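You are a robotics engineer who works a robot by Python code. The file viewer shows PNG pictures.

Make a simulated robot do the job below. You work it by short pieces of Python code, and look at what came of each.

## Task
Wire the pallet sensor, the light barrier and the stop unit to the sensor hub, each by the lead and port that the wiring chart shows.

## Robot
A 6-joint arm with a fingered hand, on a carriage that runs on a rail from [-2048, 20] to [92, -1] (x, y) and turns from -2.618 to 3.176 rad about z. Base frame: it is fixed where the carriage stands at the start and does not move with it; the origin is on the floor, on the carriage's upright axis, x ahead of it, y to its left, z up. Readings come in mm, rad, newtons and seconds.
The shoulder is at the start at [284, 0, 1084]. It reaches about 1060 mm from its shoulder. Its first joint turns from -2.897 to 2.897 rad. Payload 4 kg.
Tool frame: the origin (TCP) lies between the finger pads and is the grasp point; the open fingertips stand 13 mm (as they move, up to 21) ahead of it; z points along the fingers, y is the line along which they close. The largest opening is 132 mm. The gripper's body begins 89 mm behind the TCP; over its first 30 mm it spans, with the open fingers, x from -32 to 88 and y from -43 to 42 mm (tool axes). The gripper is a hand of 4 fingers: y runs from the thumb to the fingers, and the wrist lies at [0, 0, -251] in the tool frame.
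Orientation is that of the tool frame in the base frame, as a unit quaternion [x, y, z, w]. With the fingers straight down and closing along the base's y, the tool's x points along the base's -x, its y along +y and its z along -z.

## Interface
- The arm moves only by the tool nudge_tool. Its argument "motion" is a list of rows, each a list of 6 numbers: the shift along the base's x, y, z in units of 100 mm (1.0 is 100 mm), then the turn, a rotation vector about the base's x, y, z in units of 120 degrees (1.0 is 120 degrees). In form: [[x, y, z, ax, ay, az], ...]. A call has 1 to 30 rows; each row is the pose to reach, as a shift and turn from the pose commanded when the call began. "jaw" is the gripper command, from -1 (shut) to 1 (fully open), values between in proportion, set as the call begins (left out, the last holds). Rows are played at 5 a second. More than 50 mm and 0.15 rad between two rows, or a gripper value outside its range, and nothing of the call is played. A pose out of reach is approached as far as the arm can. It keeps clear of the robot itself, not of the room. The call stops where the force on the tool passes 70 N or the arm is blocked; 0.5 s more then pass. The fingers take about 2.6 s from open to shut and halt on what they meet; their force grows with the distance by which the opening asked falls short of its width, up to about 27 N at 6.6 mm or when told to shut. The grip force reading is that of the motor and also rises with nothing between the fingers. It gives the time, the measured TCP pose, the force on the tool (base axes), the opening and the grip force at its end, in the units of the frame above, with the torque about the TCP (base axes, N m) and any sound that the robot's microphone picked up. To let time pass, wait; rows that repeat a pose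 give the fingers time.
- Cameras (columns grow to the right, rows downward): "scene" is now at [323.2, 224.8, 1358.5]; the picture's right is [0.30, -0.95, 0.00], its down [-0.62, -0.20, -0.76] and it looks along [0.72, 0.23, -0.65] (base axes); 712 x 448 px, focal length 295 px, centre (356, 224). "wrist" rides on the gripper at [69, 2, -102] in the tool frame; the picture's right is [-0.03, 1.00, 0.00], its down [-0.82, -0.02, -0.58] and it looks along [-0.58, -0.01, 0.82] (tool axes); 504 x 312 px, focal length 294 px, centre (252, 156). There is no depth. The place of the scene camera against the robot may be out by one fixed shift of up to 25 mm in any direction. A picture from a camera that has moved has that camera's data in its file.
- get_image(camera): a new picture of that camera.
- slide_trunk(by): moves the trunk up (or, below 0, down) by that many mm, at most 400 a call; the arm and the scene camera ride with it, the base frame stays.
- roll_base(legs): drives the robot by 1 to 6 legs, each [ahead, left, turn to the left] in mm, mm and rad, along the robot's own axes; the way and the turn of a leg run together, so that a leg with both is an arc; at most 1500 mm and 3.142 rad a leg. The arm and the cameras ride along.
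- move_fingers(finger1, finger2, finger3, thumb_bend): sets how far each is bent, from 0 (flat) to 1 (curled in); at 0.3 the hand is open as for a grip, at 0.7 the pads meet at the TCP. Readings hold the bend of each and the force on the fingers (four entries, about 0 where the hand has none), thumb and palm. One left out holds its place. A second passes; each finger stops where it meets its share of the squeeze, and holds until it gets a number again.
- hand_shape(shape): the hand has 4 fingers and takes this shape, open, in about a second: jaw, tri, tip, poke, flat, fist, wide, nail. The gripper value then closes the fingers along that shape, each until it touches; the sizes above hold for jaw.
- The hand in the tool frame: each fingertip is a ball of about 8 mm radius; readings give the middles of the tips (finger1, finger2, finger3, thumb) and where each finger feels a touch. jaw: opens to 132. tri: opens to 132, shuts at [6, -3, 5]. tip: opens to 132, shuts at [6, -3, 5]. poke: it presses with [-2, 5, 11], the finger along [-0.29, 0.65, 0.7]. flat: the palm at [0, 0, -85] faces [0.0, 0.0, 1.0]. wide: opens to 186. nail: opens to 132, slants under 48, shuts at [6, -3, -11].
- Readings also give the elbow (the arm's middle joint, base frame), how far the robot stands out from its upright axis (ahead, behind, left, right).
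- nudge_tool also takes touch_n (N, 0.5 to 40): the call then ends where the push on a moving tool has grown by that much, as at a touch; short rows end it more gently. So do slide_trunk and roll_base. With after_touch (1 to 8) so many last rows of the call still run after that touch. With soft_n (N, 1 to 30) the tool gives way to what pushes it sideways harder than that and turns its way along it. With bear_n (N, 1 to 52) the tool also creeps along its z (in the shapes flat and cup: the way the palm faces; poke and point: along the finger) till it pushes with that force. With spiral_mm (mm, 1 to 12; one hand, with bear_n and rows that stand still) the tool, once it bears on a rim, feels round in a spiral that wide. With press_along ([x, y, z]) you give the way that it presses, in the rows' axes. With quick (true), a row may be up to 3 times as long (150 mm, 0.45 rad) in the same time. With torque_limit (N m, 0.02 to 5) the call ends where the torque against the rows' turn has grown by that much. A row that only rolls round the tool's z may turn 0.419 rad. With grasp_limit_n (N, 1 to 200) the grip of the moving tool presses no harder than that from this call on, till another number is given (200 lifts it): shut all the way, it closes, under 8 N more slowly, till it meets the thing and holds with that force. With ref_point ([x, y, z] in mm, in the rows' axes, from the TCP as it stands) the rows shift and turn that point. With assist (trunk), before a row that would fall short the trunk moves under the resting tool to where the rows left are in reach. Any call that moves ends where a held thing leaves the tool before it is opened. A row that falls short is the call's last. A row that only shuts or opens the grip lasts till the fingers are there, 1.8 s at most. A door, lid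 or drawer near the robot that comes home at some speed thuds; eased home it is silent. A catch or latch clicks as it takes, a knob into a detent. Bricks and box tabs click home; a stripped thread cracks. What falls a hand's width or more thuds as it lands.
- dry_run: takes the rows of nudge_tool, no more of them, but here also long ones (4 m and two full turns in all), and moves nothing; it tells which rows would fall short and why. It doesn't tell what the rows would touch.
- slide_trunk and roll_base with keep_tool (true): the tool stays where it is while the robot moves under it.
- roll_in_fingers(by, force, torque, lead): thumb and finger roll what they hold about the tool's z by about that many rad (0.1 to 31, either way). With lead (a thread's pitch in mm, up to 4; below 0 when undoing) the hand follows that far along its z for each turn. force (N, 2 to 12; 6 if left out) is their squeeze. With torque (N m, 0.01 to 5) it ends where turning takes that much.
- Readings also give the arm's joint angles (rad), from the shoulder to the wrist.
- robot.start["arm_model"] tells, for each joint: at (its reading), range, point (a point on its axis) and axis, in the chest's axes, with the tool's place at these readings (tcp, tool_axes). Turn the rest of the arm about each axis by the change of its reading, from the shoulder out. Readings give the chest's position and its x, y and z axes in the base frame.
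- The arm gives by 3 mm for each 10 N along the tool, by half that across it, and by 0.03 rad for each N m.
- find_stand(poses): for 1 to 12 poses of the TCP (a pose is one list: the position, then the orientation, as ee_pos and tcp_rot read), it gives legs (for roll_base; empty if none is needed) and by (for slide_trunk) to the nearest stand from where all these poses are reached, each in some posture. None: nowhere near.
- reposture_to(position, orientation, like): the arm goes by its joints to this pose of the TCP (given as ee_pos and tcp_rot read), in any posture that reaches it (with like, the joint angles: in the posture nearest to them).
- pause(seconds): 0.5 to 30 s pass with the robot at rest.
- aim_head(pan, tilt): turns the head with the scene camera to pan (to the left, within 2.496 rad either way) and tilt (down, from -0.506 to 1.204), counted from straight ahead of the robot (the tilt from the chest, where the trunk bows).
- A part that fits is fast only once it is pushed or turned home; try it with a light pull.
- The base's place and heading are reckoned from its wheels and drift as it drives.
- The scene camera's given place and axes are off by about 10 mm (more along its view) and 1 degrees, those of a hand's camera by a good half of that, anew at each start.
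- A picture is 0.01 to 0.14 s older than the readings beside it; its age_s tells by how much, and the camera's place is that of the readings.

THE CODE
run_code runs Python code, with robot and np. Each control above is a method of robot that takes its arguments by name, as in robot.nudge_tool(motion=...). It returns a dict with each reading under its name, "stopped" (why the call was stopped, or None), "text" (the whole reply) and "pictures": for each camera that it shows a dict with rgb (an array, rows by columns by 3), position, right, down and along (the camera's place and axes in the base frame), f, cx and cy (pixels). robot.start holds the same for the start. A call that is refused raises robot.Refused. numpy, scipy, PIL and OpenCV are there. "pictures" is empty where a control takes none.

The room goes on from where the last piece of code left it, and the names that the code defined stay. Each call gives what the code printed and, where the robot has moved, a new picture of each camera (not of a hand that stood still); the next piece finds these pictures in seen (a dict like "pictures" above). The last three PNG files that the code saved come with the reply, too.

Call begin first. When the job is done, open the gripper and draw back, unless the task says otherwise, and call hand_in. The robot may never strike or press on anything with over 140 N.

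Request:
begin()

```text
The code runs in /workdir/runs/start0.
clock: 0.0
ee_pos: [76.1, 366.8, 1239.2]
tcp_rot: [0.0, 1.0, 0.001, 0.0]
ft_force: [0.5, 0.7, -0.3]
wrist_torque: [0.03, 0.05, 0.0]
finger_gap: 132.0
grasp_force: 0.1
shape: jaw
bend: [0.3, 0.3, 0.3, 0.3]
finger forces: [0.1, 0.0, 0.0, 0.0, 0.0, 0.1]
fingertips: [[18.5, 74.0, 5.6], [-18.1, 73.9, 4.7], [-17.9, -73.5, 4.9], [18.4, -73.9, 5.1]]
joint angles: [-2.086, 0.009, 0.0, 1.716, 0.0, 1.417, 0.515]
elbow: [262.1, 37.8, 1508.4]
trunk travel left (down, up): [-400.0, 228.0]
robot x, y, heading: [3.9, -1.9, 0.003]
stands out: [387.0, 2279.0, 449.0, 238.0]
chest position: [283.9, 0.2, 1083.9]
chest axes: [[1.0, 0.0, 0.0], [0.0, 1.0, 0.0], [0.0, 0.0, 1.0]]
head pan, tilt: [0.307, 0.71]
at 0 s; pictures: scene, wrist
```

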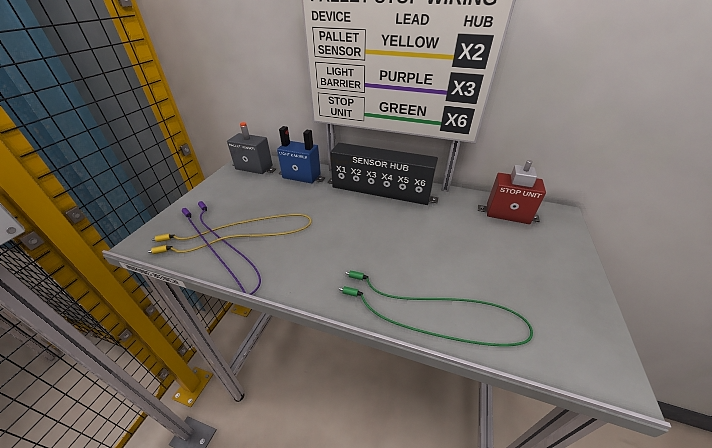

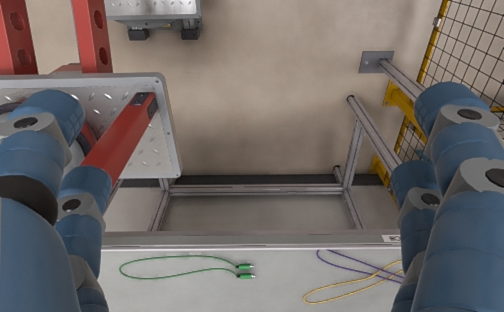

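```python
from PIL import Image
import cv2
s=robot.start
for k,v in s.items():
    if k=='pictures':
        for c,p in v.items():
            print(c,{a:(b if a!='rgb' else b.shape) for a,b in p.items()})
    elif k!='text': print(k,v)
im=Image.fromarray(s['pictures']['scene']['rgb'])
im.crop((100,0,600,360)).resize((1500,1080),Image.LANCZOS).save('a.png')
```

```text
stopped None
clock 0.0
ee_pos [76.1, 366.8, 1239.2]
tcp_rot [0.0, 1.0, 0.001, 0.0]
ft_force [0.5, 0.7, -0.3]
wrist_torque [0.03, 0.05, 0.0]
finger_gap 132.0
grasp_force 0.1
shape jaw
bend [0.3, 0.3, 0.3, 0.3]
finger forces [0.1, 0.0, 0.0, 0.0, 0.0, 0.1]
fingertips [[18.5, 74.0, 5.6], [-18.1, 73.9, 4.7], [-17.9, -73.5, 4.9], [18.4, -73.9, 5.1]]
joint angles [-2.086, 0.009, 0.0, 1.716, 0.0, 1.417, 0.515]
elbow [262.1, 37.8, 1508.4]
trunk travel left (down, up) [-400.0, 228.0]
robot x, y, heading [3.9, -1.9, 0.003]
stands out [387.0, 2279.0, 449.0, 238.0]
chest position [283.9, 0.2, 1083.9]
chest axes [[1.0, 0.0, 0.0], [0.0, 1.0, 0.0], [0.0, 0.0, 1.0]]
head pan, tilt [0.307, 0.71]
scene {'position': array([ 323.2,  224.8, 1358.5]), 'right': array([ 0.3028, -0.9531,  0.    ]), 'down': array([-0.6217, -0.1975, -0.7579]), 'along': array([ 0.7224,  0.2295, -0.6523]), 'f': 294.6, 'cx': 356.0, 'cy': 224.0, 'age_s': 0.033, 'rgb': (448, 712, 3)}
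wrist {'position': array([   7.1,  368.8, 1341.4]), 'right': array([2.620e-02, 9.997e-01, 6.000e-04]), 'down': array([ 0.8158, -0.0217,  0.5779]), 'along': array([ 0.5777, -0.0147, -0.8161]), 'f': 294.4, 'cx': 252.0, 'cy': 156.0, 'age_s': 0.045, 'rgb': (312, 504, 3)}
arm_model {'at': [-2.08584, 0.00803, 0.0, 1.71583, -0.00017, 1.41773, 0.51522], 'range': [[-2.86234, 2.86234], [-1.46608, 2.05949], [0.0, 0.0], [0.03491, 2.56563], [-2.86234, 2.86234], [-2.00713, 2.00713], [-3.00197, 3.00197]], 'point': [[0.0, 0.0, -162.5], [0.0, 0.0, 0.0], [-0.5, 0.9, 127.2], [-21.4, 37.8, 423.7], [-83.0, 146.6, 444.9], [-207.5, 366.5, 406.0], [-207.5, 366.5, 336.0]], 'axis': [[0.0, 0.0, -1.0], [-0.8702, -0.4926, 0.0], [0.0, 0.0, 0.0], [-0.8702, -0.4926, 0.0], [-0.4869, 0.8601, -0.1524], [-0.8702, -0.4927, -0.0002], [0.0002, 0.0001, -1.0]], 'slides': [False, False, False, False, False, False, False], 'tcp': [-207.4, 366.5, 154.6], 'tool_axes': [[-1.0, 0.0001, -0.0002], [0.0001, 1.0, 0.0001], [0.0002, 0.0001, -1.0]]}
at 0 s; pictures: a.png
```

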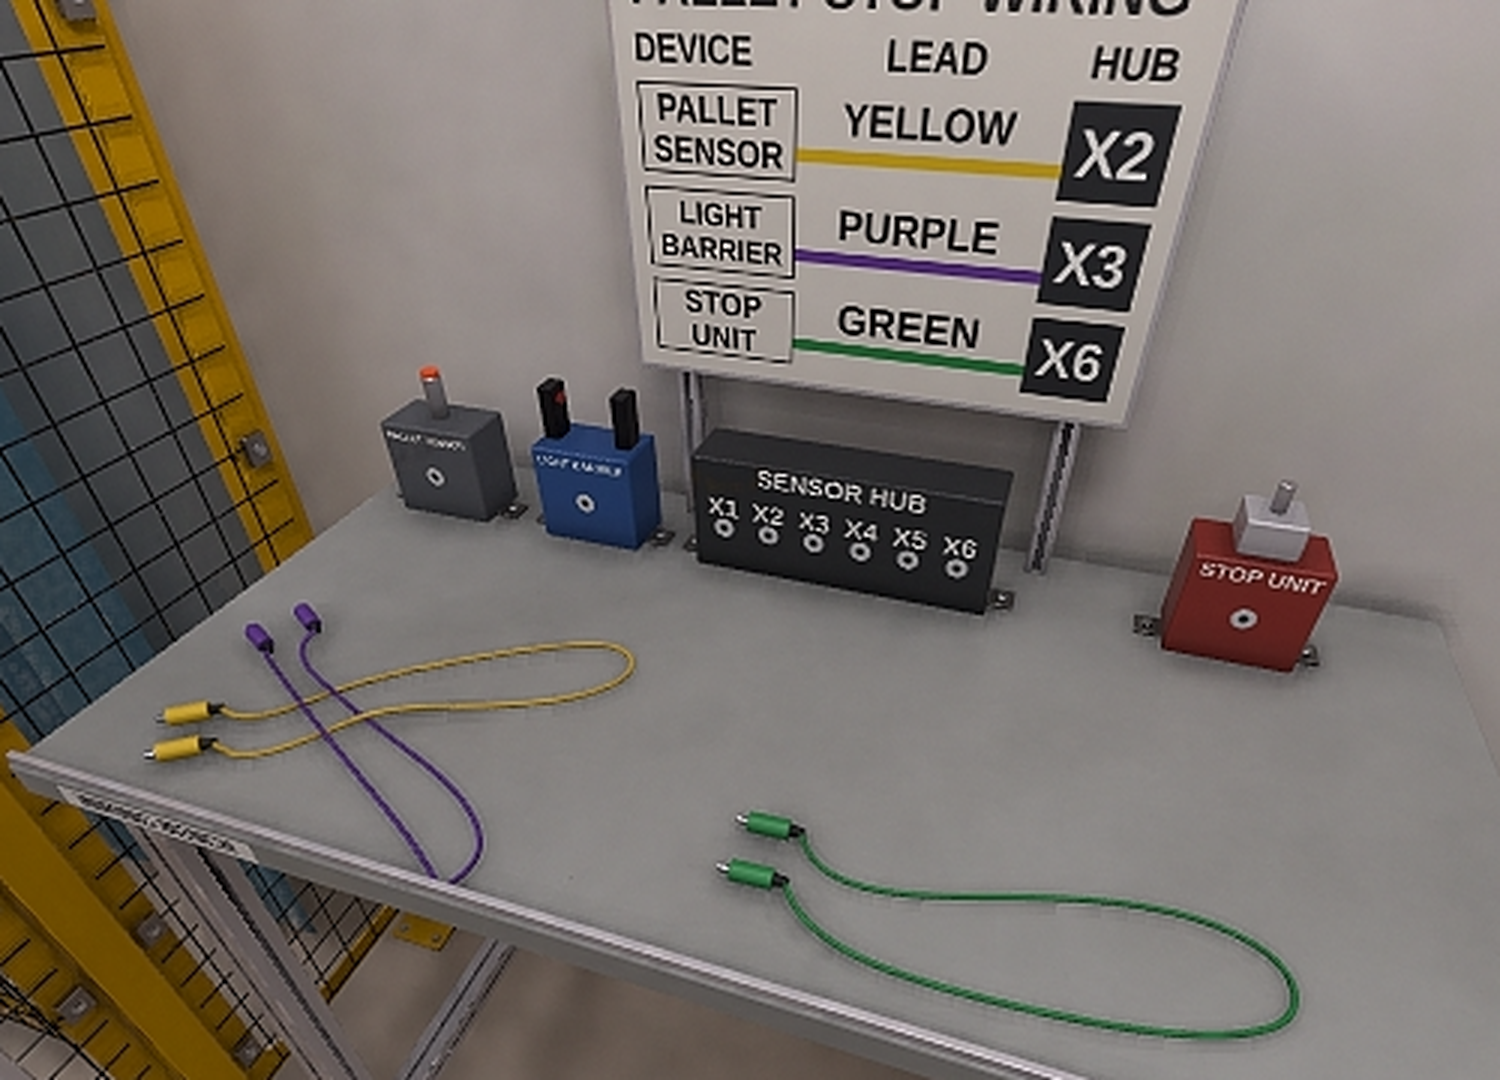

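```python
from scipy.spatial.transform import Rotation as Rot
def save(p,name,box=None,sc=2):
    im=Image.fromarray(p['rgb'])
    if box: im=im.crop(box)
    im.resize((int(im.width*sc),int(im.height*sc)),Image.LANCZOS).save(name)
def ray(p,u,v):
    d=np.array(p['along'])+np.array(p['right'])*(u-p['cx'])/p['f']+np.array(p['down'])*(v-p['cy'])/p['f']
    return np.array(p['position'],float),d/np.linalg.norm(d)
def onz(p,u,v,z):
    o,d=ray(p,u,v); return o+d*(z-o[2])/d[2]
def proj(p,X):
    d=np.array(X)-p['position']; w=d@p['along']
    return np.array([p['cx']+p['f']*(d@p['right'])/w,p['cy']+p['f']*(d@p['down'])/w])
def tri(obs):
    A=np.zeros((3,3));b=np.zeros(3)
    for p,u,v in obs:
        o,d=ray(p,u,v);M=np.eye(3)-np.outer(d,d);A+=M;b+=M@o
    X=np.linalg.solve(A,b)
    return X,[np.round(proj(p,X)-[u,v],1) for p,u,v in obs]
S0=robot.start['pictures']['scene'];W0=robot.start['pictures']['wrist']
r=robot.aim_head(pan=0.2,tilt=0.2)
print(r['text'])
p=robot.get_image(camera='scene')
print(p.keys())
p=p['pictures']['scene']
save(p,'a.png')
r=robot.aim_head(pan=1.2,tilt=0.5)
save(robot.get_image(camera='scene')['pictures']['scene'],'b.png')
r=robot.aim_head(pan=0.2,tilt=0.75)
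print(tri([(S0,348,273),(W0,252,275)]))
print(tri([(S0,341,289.5),(W0,253,265)]))
```

```text
clock: 1.3
ee_pos: [76.1, 366.8, 1239.2]
tcp_rot: [0.0, 1.0, 0.001, 0.0]
ft_force: [-0.3, -0.3, -0.1]
wrist_torque: [0.0, -0.02, -0.03]
finger_gap: 132.0
grasp_force: 0.1
shape: jaw
bend: [0.3, 0.3, 0.3, 0.3]
finger forces: [0.0, 0.0, 0.1, 0.1, 0.0, 0.0]
fingertips: [[18.5, 74.0, 5.6], [-18.1, 73.9, 4.7], [-17.9, -73.5, 4.9], [18.4, -73.9, 5.1]]
joint angles: [-2.086, 0.009, 0.0, 1.716, 0.0, 1.417, 0.515]
elbow: [262.1, 37.8, 1508.4]
trunk travel left (down, up): [-400.0, 228.0]
robot x, y, heading: [3.9, -1.9, 0.003]
stands out: [387.0, 2279.0, 449.0, 237.0]
chest position: [283.9, 0.2, 1083.9]
chest axes: [[1.0, 0.0, 0.0], [0.0, 1.0, 0.0], [0.0, 0.0, 1.0]]
head pan, tilt: [0.201, 0.199]
dict_keys(['stopped', 'text', 'taken', 'pictures'])
(array([671.14349392, 351.59582409, 915.11812154]), [array([-0., -0.]), array([-0., -0.])])
(array([634.08984122, 353.78580396, 911.26230094]), [array([-0.5, -0.6]), array([-0.5, -0.4])])
at 5 s; pictures: scene, wrist, a.png, b.png
```

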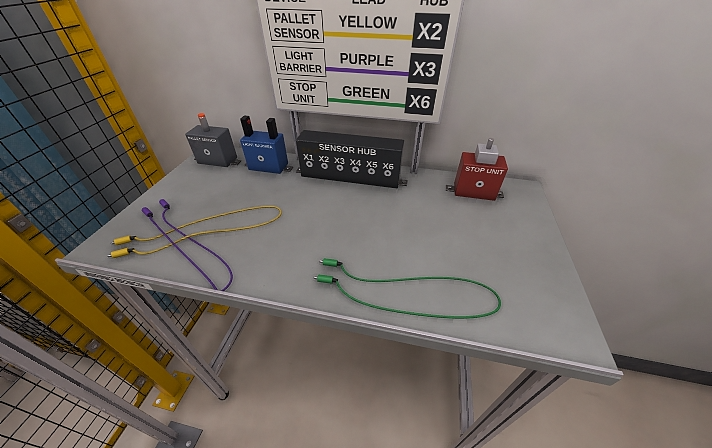

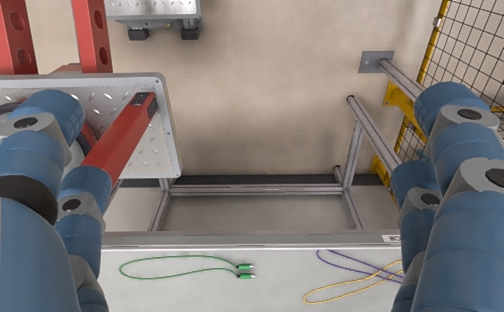

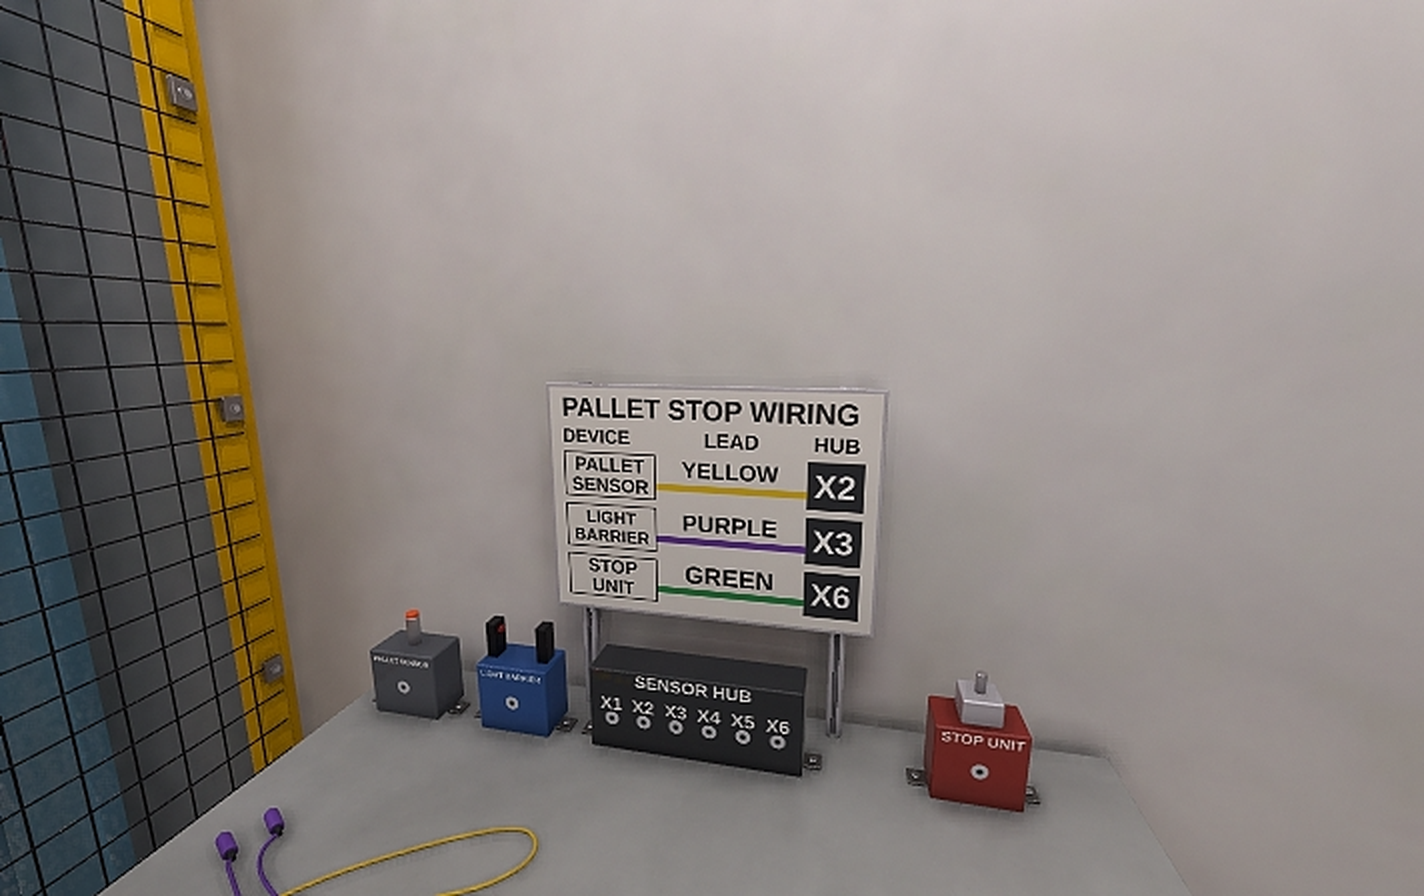

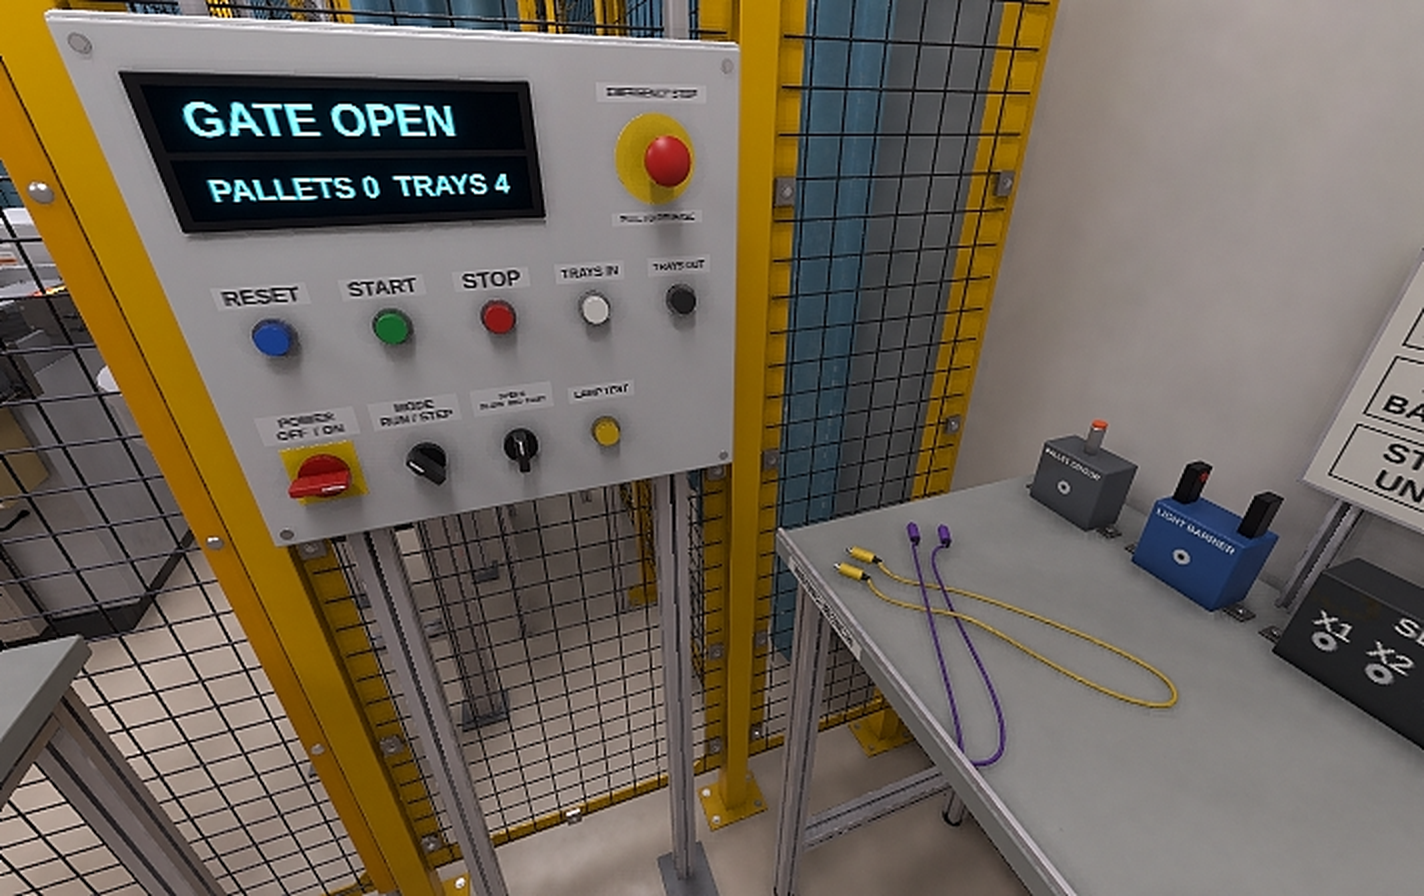

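```python
np.set_printoptions(precision=1,suppress=True,linewidth=150)
for n,(u,v) in dict(g1=(356,275),g2=(350,291),y1=(162,237),y2=(159,249),p1=(186,212),p2=(202,206)).items():
    print(n,onz(S0,u,v,907))
for n,(u,v) in dict(ps_l=(234,169),ps_r=(264,173),lb_l=(282,178),lb_r=(313,182),hub_l=(333,187),hub_r=(428,204),su_l=(486,217),su_r=(532,223),tfl=(103,253),tfr=(670,425),tbl=(227,167),tbr=(583,207),gl=(531,328),yl=(311,220),pl=(250,294)).items():
    print(n,onz(S0,u,v,900))
def onx(p,u,v,x):
    o,d=ray(p,u,v); return o+d*(x-o[0])/d[0]
for n,(u,v) in dict(ps=(245,159),lb=(295,167.5),x1=(341,175.5),x2=(356,178),x3=(371,181),x6=(419,189),su=(514,206)).items():
    print(n,onx(S0,u,v,985))
```

```text
g1 [677.5 337.3 907. ]
g2 [637.9 336.5 907. ]
y1 [649.5 783.4 907. ]
y2 [617.5 760.4 907. ]
p1 [739.5 797.  907. ]
p2 [771.8 776.  907. ]
ps_l [963.3 818.2 900. ]
ps_r [970.3 718.7 900. ]
lb_l [961.6 653.9 900. ]
lb_r [969.2 559.1 900. ]
hub_l [962.5 495.3 900. ]
hub_r [963.1 232.4 900. ]
su_l [952.7  90.1 900. ]
su_r [962.1 -14.6 900. ]
tfl [576.2 873.6 900. ]
tfr [ 566.7 -136.4  900. ]
tbl [967.1 846.  900. ]
tbr [1070.3 -147.   900. ]
gl [663.5  22.2 900. ]
yl [812.1 494.6 900. ]
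pl [579.7 514.3 900. ]
ps [985.  786.  927.9]
lb [985.  619.6 927.8]
x1 [985.  478.7 927.1]
x2 [985.  435.  927.3]
x3 [985.  392.4 925.8]
x6 [985.  262.6 926.3]
su [985.   31.4 923.9]
at 5 s; pictures: none, as the robot has not moved
```

```python
last=r
def upd(r):
    global last
    last=r; return r
def cur():
    return np.array(last['ee_pos'],float),Rot.from_quat(last['tcp_rot'])
R0=Rot.from_quat([0,1,0,0])
def RT(yaw,tilt,roll=0):
    # yaw (deg): heading of the lean; tilt: fingers lean forward; roll about heading
    return Rot.from_euler('z',yaw,degrees=True)*Rot.from_euler('x',roll,degrees=True)*Rot.from_euler('y',-tilt,degrees=True)*R0
def rows_to(wps,step=40,astep=0.12,start=None):
    p0,r0=start or cur(); rows=[]; pp,rp=p0,r0
    for P,R in wps:
        P=np.array(P,float); R=rp if R is None else R
        rv=(R*rp.inv()).as_rotvec()
        n=max(1,int(np.ceil(max(np.linalg.norm(P-pp)/step,np.linalg.norm(rv)/astep))))
        for i in range(1,n+1):
            t=i/n; q=pp+(P-pp)*t; rr=Rot.from_rotvec(rv*t)*rp
            rows.append(list((q-p0)/100)+list((rr*r0.inv()).as_rotvec()/np.radians(120)))
        pp,rp=P,R
    return [[float(x) for x in r_] for r_ in rows]
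def brief(r):
    keys=['stopped','ee_pos','tcp_rot','ft_force','wrist_torque','finger_gap','grasp_force','joint angles']
    print({k:r.get(k) for k in keys})
    std=set(robot.start.keys())
    for l in r['text'].split('\n'):
        if l.split(':')[0] not in std: print('   >',l)
def go(wps,step=40,astep=0.12,show=True,**kw):
    rows=rows_to(wps,step,astep)
    assert len(rows)<=30,len(rows)
    r=upd(robot.nudge_tool(motion=rows,**kw))
    if show: brief(r)
    return r
def dry(wps,step=150,astep=0.5):
    print(robot.dry_run(motion=rows_to(wps,step,astep))['text'])
def img(c): return robot.get_image(camera=c)['pictures'][c]
robot.aim_head(pan=1.2,tilt=0.5); PB=img('scene')
print('post foot',onz(PB,341,432,0),'fence foot',onz(PB,368,402,0),onz(PB,440,368,0))
foot=onz(PB,341,432,0)
def ony(p,u,v,y):
    o,d=ray(p,u,v); return o+d*(y-o[1])/d[1]
for u,v in [(24,6),(369,22),(138,272),(366,231)]: print(ony(PB,u,v,foot[1]-50))
upd(robot.aim_head(pan=0.2,tilt=0.6))
dry([((350,450,1239),None),((650,400,1200),R0)])
print(robot.find_stand(poses=[[940,775,945]+list(RT(0,35).as_quat())])['text'])
```

```text
post foot [445.3 967.3   0. ] fence foot [ 603.2 1042.7    0. ] [1019.9 1068.9    0. ]
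[  21.3  917.3 1451.9]
[ 520.8  917.3 1452.8]
[  17.7  917.3 1010.9]
[ 522.6  917.3 1002.8]
every row is in reach
fingertips at the last pose, as now bent (base frame): [[632.0, 474.0, 1195.0], [668.0, 474.0, 1195.0], [668.0, 326.0, 1195.0], [632.0, 326.0, 1195.0]]
legs: [[94.9, -0.9, 0.0], [0.0, 0.0, 1.047]]
by: -100.0
at 8 s; pictures: scene, wrist
```

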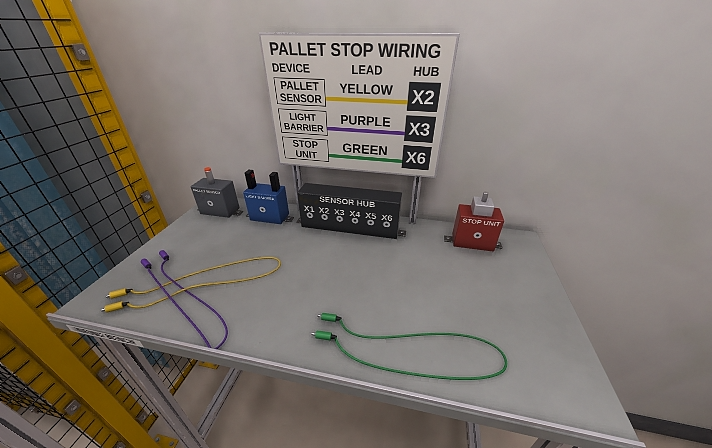

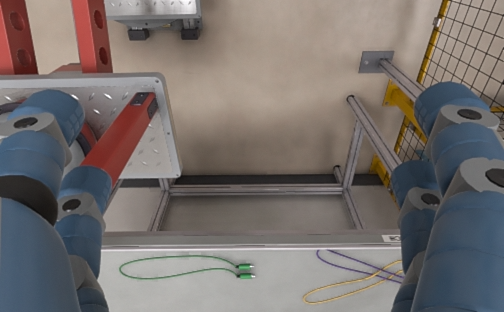

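```python
r=go([((350,470,1239),None),((650,380,1150),R0)])
```

```text
{'stopped': None, 'ee_pos': [650.6, 379.8, 1149.6], 'tcp_rot': [0.0, 1.0, 0.001, -0.001], 'ft_force': [-0.3, -0.3, 1.1], 'wrist_torque': [-0.01, 0.0, -0.02], 'finger_gap': 132.0, 'grasp_force': 0.0, 'joint angles': [-0.803, 0.286, 0.0, 1.599, 0.002, 1.257, -0.77]}
   > joints allow a turn about the tool's z of: [3.665, -2.094]
at 12 s; pictures: scene, wrist
```

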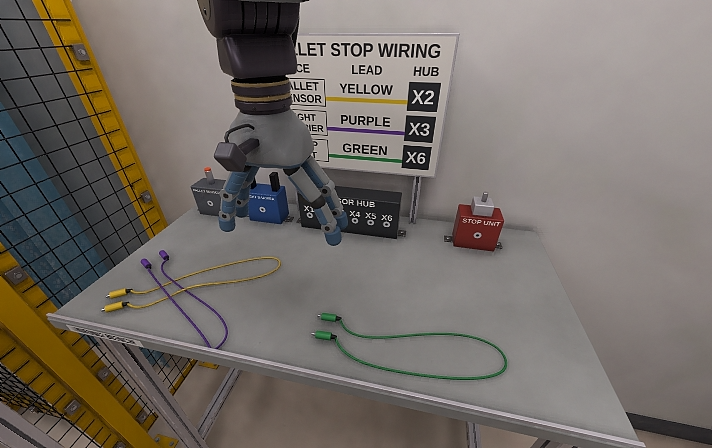

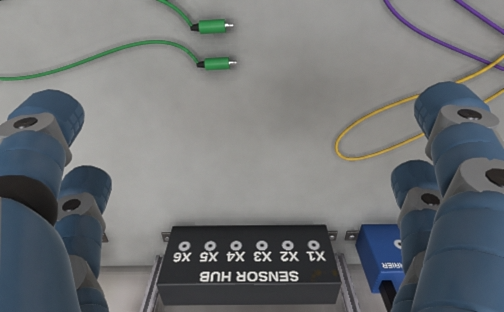

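```python
W1=seen['wrist']
ims=[]
for sh in ['jaw','tri','tip','nail']:
    upd(robot.hand_shape(shape=sh))
    for jaw in [-0.3,-0.75]:
        r=upd(robot.nudge_tool(motion=[[0]*6]*8,jaw=jaw))
        print(sh,jaw,r['finger_gap'],r['bend'],r['fingertips'])
    a=Image.fromarray(img('scene')['rgb']).crop((200,90,380,270)).resize((450,450),Image.LANCZOS)
    b=Image.fromarray(img('wrist')['rgb'])
    ims.append((a,b))
M=Image.new('RGB',(2016,762))
for i,(a,b) in enumerate(ims):
    M.paste(a,(504*i,0));M.paste(b,(504*i,450))
M.save('a.png')
```

```text
jaw -0.3 46.2 [0.56, 0.56, 0.56, 0.56] [[17.7, 31.9, 5.0], [-18.6, 32.8, 5.2], [-17.9, -31.3, 5.3], [17.8, -31.0, 4.8]]
jaw -0.75 17.0 [0.65, 0.65, 0.65, 0.65] [[18.2, 16.4, 4.5], [-17.8, 16.5, 5.2], [-17.4, -15.9, 5.1], [18.2, -15.9, 4.6]]
tri -0.3 45.9 [0.56, 0.56, 0.56, 0.56] [[17.7, 31.0, 5.4], [-18.4, 30.8, 5.1], [-17.2, -31.0, 4.9], [17.5, -30.2, 5.5]]
tri -0.75 16.4 [0.65, 0.66, 0.66, 0.65] [[17.5, 15.6, 4.8], [-17.9, 15.7, 5.1], [-17.7, -15.9, 5.1], [17.9, -16.2, 4.7]]
tip -0.3 45.7 [0.56, 0.56, 0.56, 0.56] [[18.6, 31.3, 5.3], [-18.3, 30.1, 4.7], [-18.2, -31.1, 4.7], [17.7, -30.4, 5.9]]
tip -0.75 16.8 [0.65, 0.65, 0.65, 0.65] [[17.6, 15.8, 4.7], [-17.8, 16.1, 5.1], [-18.1, -16.5, 5.1], [18.0, -16.8, 5.0]]
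nail -0.3 47.8 [0.6, 0.6, 0.6, 0.41] [[17.8, 30.3, -10.7], [-17.7, 30.7, -11.1], [-18.1, -30.8, -10.8], [17.9, -31.3, -10.4]]
nail -0.75 15.9 [0.71, 0.71, 0.71, 0.55] [[18.1, 17.0, -10.9], [-18.0, 15.9, -11.2], [-18.3, -15.7, -11.5], [18.0, -16.1, -11.1]]
at 40 s; pictures: scene, wrist
```

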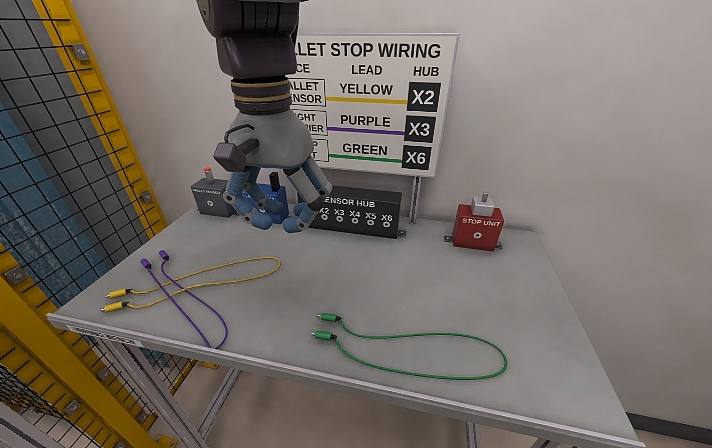

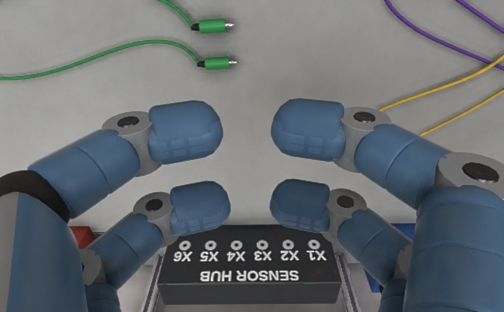

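View /workdir/runs/start0/a.png

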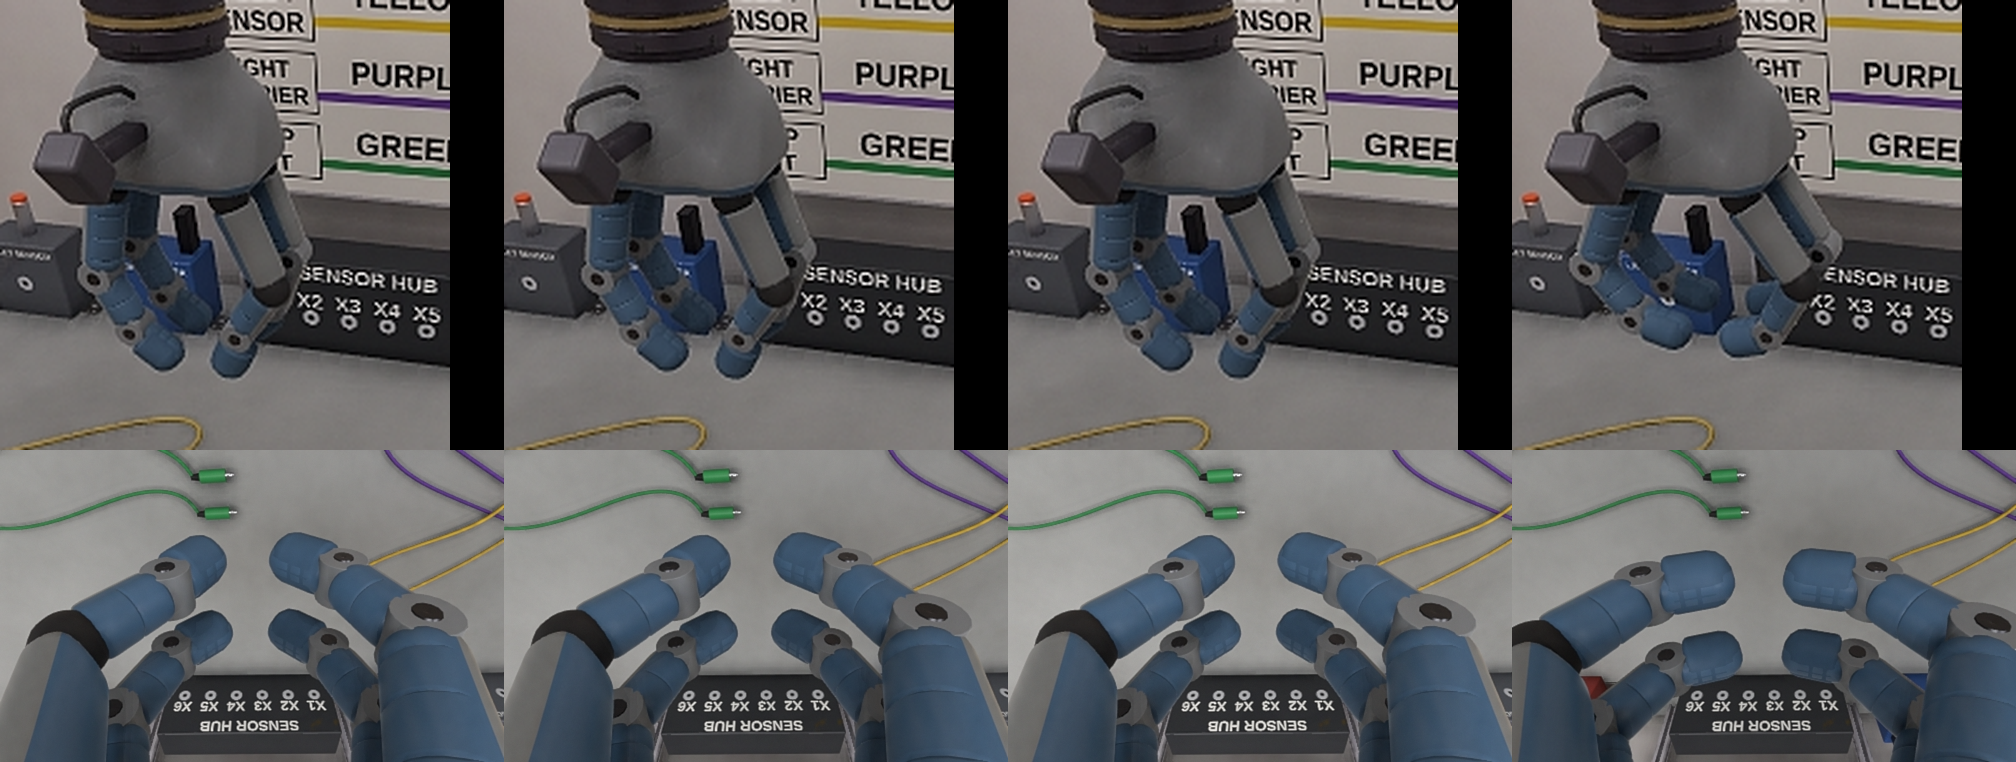

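```python
upd(robot.hand_shape(shape='jaw'))
r=upd(robot.roll_base(legs=[[85,0,0],[0,0,0.68]],keep_tool=True)); print(r['text'])
r=upd(robot.aim_head(pan=-0.6,tilt=0.55))
```

```text
clock: 49.0
ee_pos: [651.5, 377.3, 1149.4]
tcp_rot: [0.003, 1.0, 0.0, 0.001]
ft_force: [-0.6, 0.2, 0.4]
wrist_torque: [0.0, -0.01, 0.01]
finger_gap: 131.3
grasp_force: 0.0
shape: jaw
bend: [0.3, 0.3, 0.3, 0.31]
finger forces: [0.1, 0.1, 0.0, 0.0, 0.0, 0.0]
fingertips: [[17.9, 73.9, 5.9], [-18.3, 72.8, 6.1], [-18.4, -73.5, 4.6], [18.6, -73.7, 5.2]]
joint angles: [0.147, -0.009, 0.0, 1.974, -0.003, 1.176, -1.037]
elbow: [334.8, 197.4, 1508.4]
trunk travel left (down, up): [-400.0, 228.0]
robot x, y, heading: [83.2, 0.1, 0.674]
stands out: [750.0, 1913.0, 1596.0, 251.0]
chest position: [306.4, 177.3, 1085.0]
chest axes: [[0.7807, 0.6249, 0.0], [-0.6249, 0.7807, 0.0], [0.0, 0.0, 1.0]]
head pan, tilt: [0.199, 0.602]
at 51 s; pictures: scene, wrist
```

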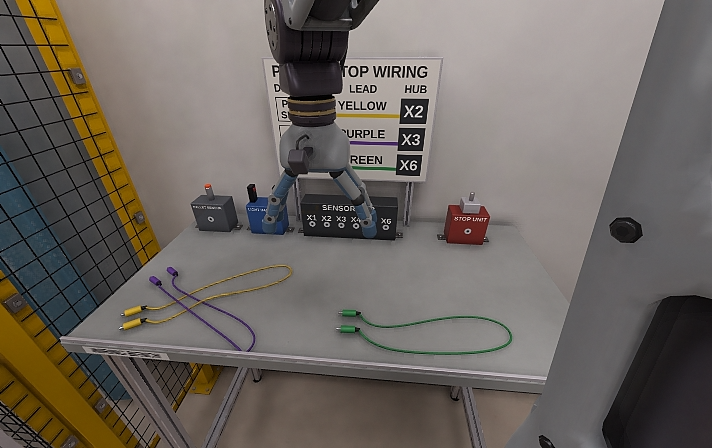

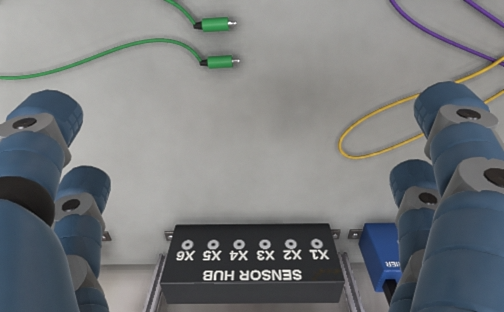

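```python
def snap():
    r=upd(robot.pause(seconds=0.5))
    p=img('wrist'); p['ee']=np.array(r['ee_pos'],float); p['R']=Rot.from_quat(r['tcp_rot']); p['tips']=r['fingertips']
    return p
CAL=[]
for P,R in [((780,370,1060),RT(0,20)),((860,370,980),RT(0,30)),((880,370,980),RT(0,0)),((850,390,980),RT(-30,20)),((850,350,980),RT(30,20)),((860,370,1000),RT(0,15,25)),((860,370,1000),RT(0,15,-25)),((900,370,955),RT(0,15))]:
    r=go([(P,R)],show=False); 
    if r['stopped']: brief(r); break
    CAL.append(snap()); print(CAL[-1]['ee'],r['joint angles'])
def sheet(ps,name,cols=3,sc=1.3):
    w,h=int(504*sc),int(312*sc); M=Image.new('RGB',(w*cols,h*((len(ps)+cols-1)//cols)))
    for i,p in enumerate(ps): M.paste(Image.fromarray(p['rgb']).resize((w,h),Image.LANCZOS),(w*(i%cols),h*(i//cols)))
    M.save(name)
sheet(CAL,'cal.png',sc=1)
```

```text
[ 779.8  369.5 1058.9] [0.213, 0.171, 0.0, 2.063, -0.272, 0.611, -0.913]
[860.6 369.3 981.7] [0.253, 0.387, 0.0, 2.058, -0.773, 0.295, -0.445]
[878.5 370.  979.4] [0.347, 0.597, 0.0, 1.578, -0.002, 0.963, -1.241]
[851.3 392.7 981.1] [0.173, 0.482, 0.0, 1.833, -0.476, 0.696, -0.199]
[849.  348.9 980. ] [0.408, 0.391, 0.0, 1.991, 0.215, 0.433, -2.011]
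[ 860.4  369.2 1000.3] [0.49, 0.403, 0.0, 1.957, 0.74, 0.548, -1.923]
[ 859.6  369.1 1000.1] [0.131, 0.543, 0.0, 1.716, -0.625, 0.967, -0.707]
[901.4 371.5 954.1] [0.323, 0.562, 0.0, 1.749, -0.161, 0.597, -1.094]
at 67 s; pictures: scene, wrist, cal.png
```

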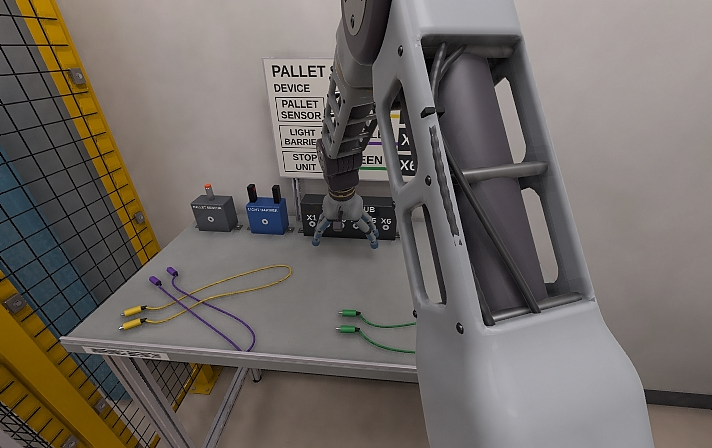

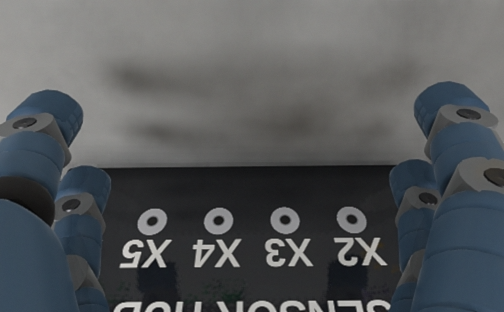

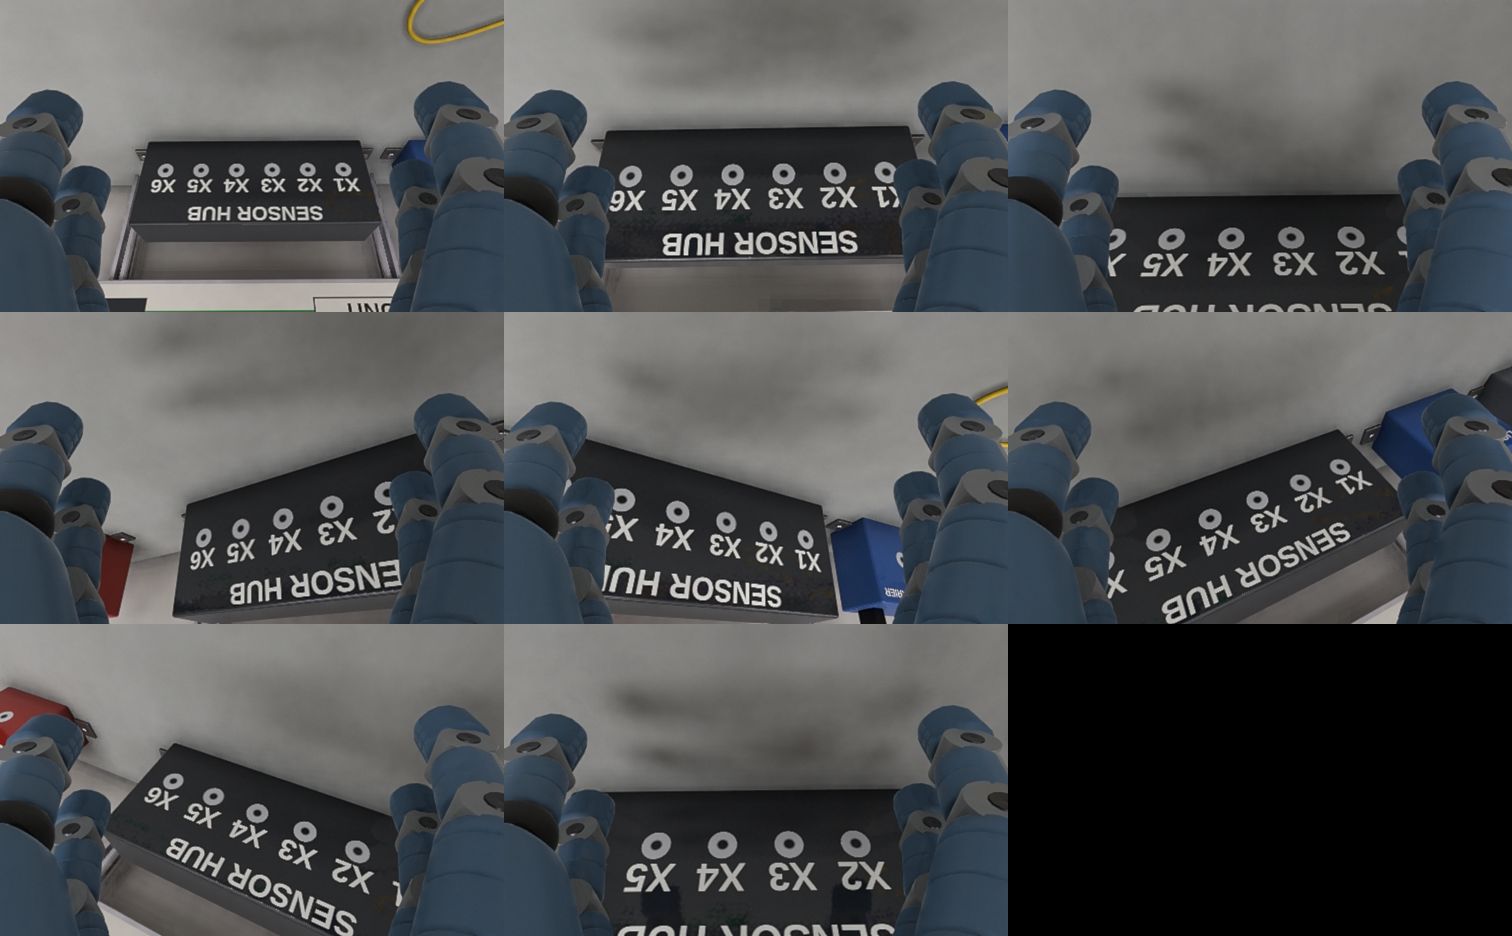

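```python
from scipy import ndimage as ndi
from scipy.optimize import least_squares
def ring(p,u,v,w=20,ch=None):
    g=p['rgb'].astype(float).min(2) if ch is None else p['rgb'][:,:,ch].astype(float)
    u0,v0=int(u)-w,int(v)-w; u0=max(u0,0); v0=max(v0,0)
    c=g[v0:v0+2*w,u0:u0+2*w]; k=6
    c=cv2.resize(c,None,fx=k,fy=k,interpolation=cv2.INTER_CUBIC)
    yy,xx=np.mgrid[:c.shape[0],:c.shape[1]]
    d=np.hypot(xx-((u-u0+.5)*k),yy-((v-v0+.5)*k))
    hi=np.percentile(c[d<7*k],85); lo=np.percentile(c,25)
    m=ndi.binary_fill_holes(c>(hi+lo)/2); m=ndi.binary_opening(m,iterations=8)
    L,n=ndi.label(m); l=L[int((v-v0+.5)*k),int((u-u0+.5)*k)]
    cs,_=cv2.findContours((L==l).astype(np.uint8),cv2.RETR_EXTERNAL,cv2.CHAIN_APPROX_NONE)
    (x,y),(a,b),an=cv2.fitEllipse(max(cs,key=len))
    return (x+.5)/k+u0,(y+.5)/k+v0,a/k,b/k   # continuous coords (pixel centre = i+.5)
seeds=[{6:(166,171),5:(201,171),4:(237,170),3:(272,170),2:(307,170),1:(343,169)},
{6:(126,175),5:(177,175),4:(228,174),3:(279,174),2:(330,173)},
{5:(163,238),4:(223,238),3:(283,237),2:(343,237)},
{6:(204,225),5:(240,216),4:(283,206),3:(331,195)},
{4:(173,199),3:(221,210),2:(264,219),1:(301,227)},
{5:(151,227),4:(202,207),3:(249,188),2:(292,171),1:(332,155)},
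{6:(173,157),5:(213,172),4:(257,189),3:(305,207),2:(358,228)},
{5:(152,221),4:(218,220),3:(285,220),2:(351,219)}]
OBS=[]
for p,sd in zip(CAL,seeds):
    for k,(u,v) in sd.items():
        e=ring(p,u,v); OBS.append((p,k,e[0],e[1]))
    print(np.round(e,2), p['R'].inv().apply(p['position']-p['ee']), np.round(p['R'].inv().apply(p['along']),4).tolist())
C0=np.mean([p['R'].inv().apply(p['position']-p['ee']) for p in CAL],0)
RC0=Rot.concatenate([p['R'].inv()*Rot.from_matrix(np.array([p['right'],p['down'],p['along']]).T) for p in CAL]).mean()
def camfix(p,c):
    q=dict(p); Rc=(p['R']*RC0*Rot.from_rotvec(c[3:6])).as_matrix()
    q['position']=p['ee']+p['R'].apply(C0+c[:3]); q['right'],q['down'],q['along']=Rc.T
    if len(c)>6: q['f']=p['f']*(1+c[6])
    return q
def res(x):
    c=x[:6]; pts=x[6:].reshape(-1,3)
    return np.concatenate([proj(camfix(p,c),pts[k-1])-[u,v] for p,k,u,v in OBS]+[c[:3]/20,c[3:]/0.05])
x0=np.r_[np.zeros(6),np.array([[970,480-42*i,945] for i in range(6)]).ravel()]
sol=least_squares(res,x0); print(sol.x[:3],np.degrees(sol.x[3:6])); print(sol.x[6:].reshape(-1,3)); print('rms',np.sqrt(np.mean(sol.fun**2)))
print(np.round(sol.fun[:-6].reshape(-1,2).T,1))
print(np.sqrt(np.diag(np.linalg.inv(sol.jac.T@sol.jac))))
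```

```text
[343.4 169.6  12.9  16.2] [  68.3    1.3 -102.3] [-0.5785, -0.0142, 0.8156]
[330.9 173.2  20.5  23.2] [  69.2    0.5 -101.1] [-0.5789, -0.0121, 0.8154]
[343.2 237.4  20.1  27.9] [  69.8    2.9 -101.5] [-0.58, -0.0138, 0.8146]
[331.7 195.1  21.5  23.7] [  69.2    0.8 -101.5] [-0.5752, -0.0127, 0.8178]
[301.6 227.6  13.8  19.9] [  69.2    1.  -102. ] [-0.5782, -0.0129, 0.8158]
[332.1 155.1  14.9  20.6] [  70.5    3.1 -101.5] [-0.578, -0.0138, 0.8159]
[357.6 227.8  20.9  26. ] [  68.5    3.6 -101.1] [-0.5776, -0.0161, 0.8163]
[351.7 220.   24.8  31.3] [  70.4    1.3 -102.8] [-0.5755, -0.0146, 0.8176]
[3.2 0.5 1.4] [-0.5  0.2 -0.5]
[[975.9 475.6 945.7]
 [974.4 433.3 946.4]
 [976.  391.7 945.6]
 [975.5 349.4 945.9]
 [975.3 307.  946.1]
 [974.8 265.  946.8]]
rms 0.6097247156268834
[[-0.4 -0.4 -0.3 -0.1 -0.3 -0.3  0.3  0.2  0.2  0.2 -0.   1.   1.   1.   0.7 -0.7 -1.  -1.3 -1.4  0.1  0.   0.3 -0.2  0.9  0.9  0.8  0.8  0.5  0.5
   0.6  0.5  0.5 -0.3 -1.4 -1.1 -0.8 -0.8]
 [ 0.5  0.2  0.2  0.2  0.2  0.3 -0.4 -0.7 -0.6 -0.5 -0.1  1.5  1.5  1.6  0.9  0.1 -0.2 -0.1 -0.1 -0.3 -0.4 -0.2 -0.3 -0.3 -0.3 -0.2 -0.5 -0.2  0.4
  -0.  -0.  -0.2 -0.6 -0.5 -0.3 -0.3 -0.2]]
[1.9 1.3 1.3 0.  0.  0.  3.3 2.3 2.  2.  1.2 1.2 1.7 0.8 1.1 1.7 0.7 1.1 2.  1.2 1.2 2.8 2.  1.6]
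at 67 s; pictures: none, as the robot has not moved
```

```python
def camfix(p,c):
    q=dict(p); Rg=Rot.from_matrix(np.array([p['right'],p['down'],p['along']]).T)
    Rt=Rg*RC0.inv(); Rc=(Rg*Rot.from_rotvec(c[3:6])).as_matrix()
    q['position']=p['position']+Rt.apply(c[:3]); q['right'],q['down'],q['along']=Rc.T
    q['ee2']=p['position']-Rt.apply(C0); q['R2']=Rt
    return q
sol=least_squares(res,x0); print(sol.x[:3],np.degrees(sol.x[3:6])); print(sol.x[6:].reshape(-1,3)); print('rms',np.sqrt(np.mean(sol.fun**2)))
print(np.round(sol.fun[:-6].reshape(-1,2).T,1))
for p in CAL: print(camfix(p,sol.x[:6])['ee2'],p['ee'])
print(C0)
```

```text
[0.2 2.2 0.3] [0.1 0.2 0.2]
[[976.8 477.3 946.5]
 [975.4 434.6 947. ]
 [975.3 392.9 946.6]
 [975.  350.9 946.2]
 [973.6 309.2 946.5]
 [974.9 266.4 945.3]]
rms 0.5441222080275644
[[ 0.   0.3  0.2  0.2  0.2  0.5  0.6  1.   0.9  1.1  1.1 -0.1 -0.2 -0.1  0.   0.1 -0.4 -0.2 -0.3  0.7  0.6  0.5  0.5 -0.3 -0.6 -0.7 -0.8 -0.8 -0.9
  -1.2 -1.1 -1.1 -1.1  0.4  0.3  0.3  0.3]
 [-0.  -0.2 -0.3 -0.3 -0.3 -0.6 -0.7 -0.5 -0.7 -0.7 -0.7  0.6  0.9  0.9  0.6  0.3  0.3 -0.1 -0.2  0.1  0.4  0.6  0.4  0.1  0.4  0.7  0.7  0.5  0.2
  -0.  -0.  -0.1 -0.2 -0.5 -0.4 -0.5 -0.5]]
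[ 780.7  368.9 1059.9] [ 779.8  369.5 1058.9]
[861.2 368.2 981.4] [860.6 369.3 981.7]
[878.4 371.1 979.4] [878.5 370.  979.4]
[850.9 391.9 980.7] [851.3 392.7 981.1]
[849.5 348.4 980.4] [849.  348.9 980. ]
[ 859.4  370.5 1000.4] [ 860.4  369.2 1000.3]
[860.6 370.3 999.1] [ 859.6  369.1 1000.1]
[899.9 370.9 954.7] [901.4 371.5 954.1]
[  69.4    1.8 -101.7]
at 67 s; pictures: none, as the robot has not moved
```

```python
def toolpose(p):
    Rg=Rot.from_matrix(np.array([p['right'],p['down'],p['along']]).T); Rt=Rg*RC0.inv()
    R=Rot.concatenate([Rt,p['R']]).mean()
    return (p['position']-R.apply(C0)+p['ee'])/2,R
def camfix(p,c=None,n=None):
    c=CC if c is None else c
    q=dict(p); P,R=toolpose(p)
    if n is not None: P=P+n[:3]; R=R*Rot.from_rotvec(n[3:])
    q['position']=P+R.apply(C0+c[:3]); q['right'],q['down'],q['along']=(R*RC0*Rot.from_rotvec(c[3:6])).as_matrix().T
    q['P']=P;q['Rt']=R
    return q
def res(x):
    c=x[:6]; pts=x[6:24].reshape(-1,3); N=x[24:].reshape(-1,6)
    cams={id(p):camfix(p,c,n) for p,n in zip(CAL,N)}
    return np.concatenate([(proj(cams[id(p)],pts[k-1])-[u,v])/0.15 for p,k,u,v in OBS]+[c[:3]/4,c[3:]/0.008,N[:,:3].ravel()/0.45,N[:,3:].ravel()/0.0012])
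sol=least_squares(res,np.r_[x0,np.zeros(48)]); CC=sol.x[:6]; HUB=sol.x[6:24].reshape(-1,3)
print(CC[:3],np.degrees(CC[3:])); print(HUB); print('chi',np.sqrt(np.mean(sol.fun**2)))
sd=np.sqrt(np.diag(np.linalg.inv(sol.jac.T@sol.jac))); print(sd[:3],np.degrees(sd[3:6]),sd[6:24])
r=go([((860,370,1010),RT(0,5)),((660,345,1010),RT(90,0))],show=True)
G=[snap()]
r=go([((660,345,950),RT(90,0))],show=False); G.append(snap())
r=go([((660,345,950),RT(30,0))],show=False); G.append(snap())
sheet(G,'a.png',cols=2,sc=2)
```

```text
[1.7 1.4 1.2] [-0.3  0.1 -0.1]
[[976.4 476.1 946.6]
 [976.1 434.  946.5]
 [975.8 392.  946.5]
 [975.4 350.  946.4]
 [974.9 307.8 946.4]
 [974.  266.  946.7]]
chi 0.34930915266984713
[0.9 1.1 0.9] [0.1 0.2 0.3] [1.  0.8 0.9 0.8 0.7 0.8 0.8 0.7 0.7 0.8 0.7 0.7 0.8 0.7 0.8 0.9 0.8 0.8]
{'stopped': None, 'ee_pos': [658.2, 345.3, 1010.0], 'tcp_rot': [0.708, -0.706, 0.001, 0.001], 'ft_force': [-0.2, -0.7, 1.2], 'wrist_torque': [-0.01, -0.01, -0.02], 'finger_gap': 131.3, 'grasp_force': 0.1, 'joint angles': [0.229, 0.136, 0.0, 2.224, -0.002, 0.785, -2.695]}
   > joints allow a turn about the tool's z of: [5.585, -0.175]
at 76 s; pictures: scene, wrist
```

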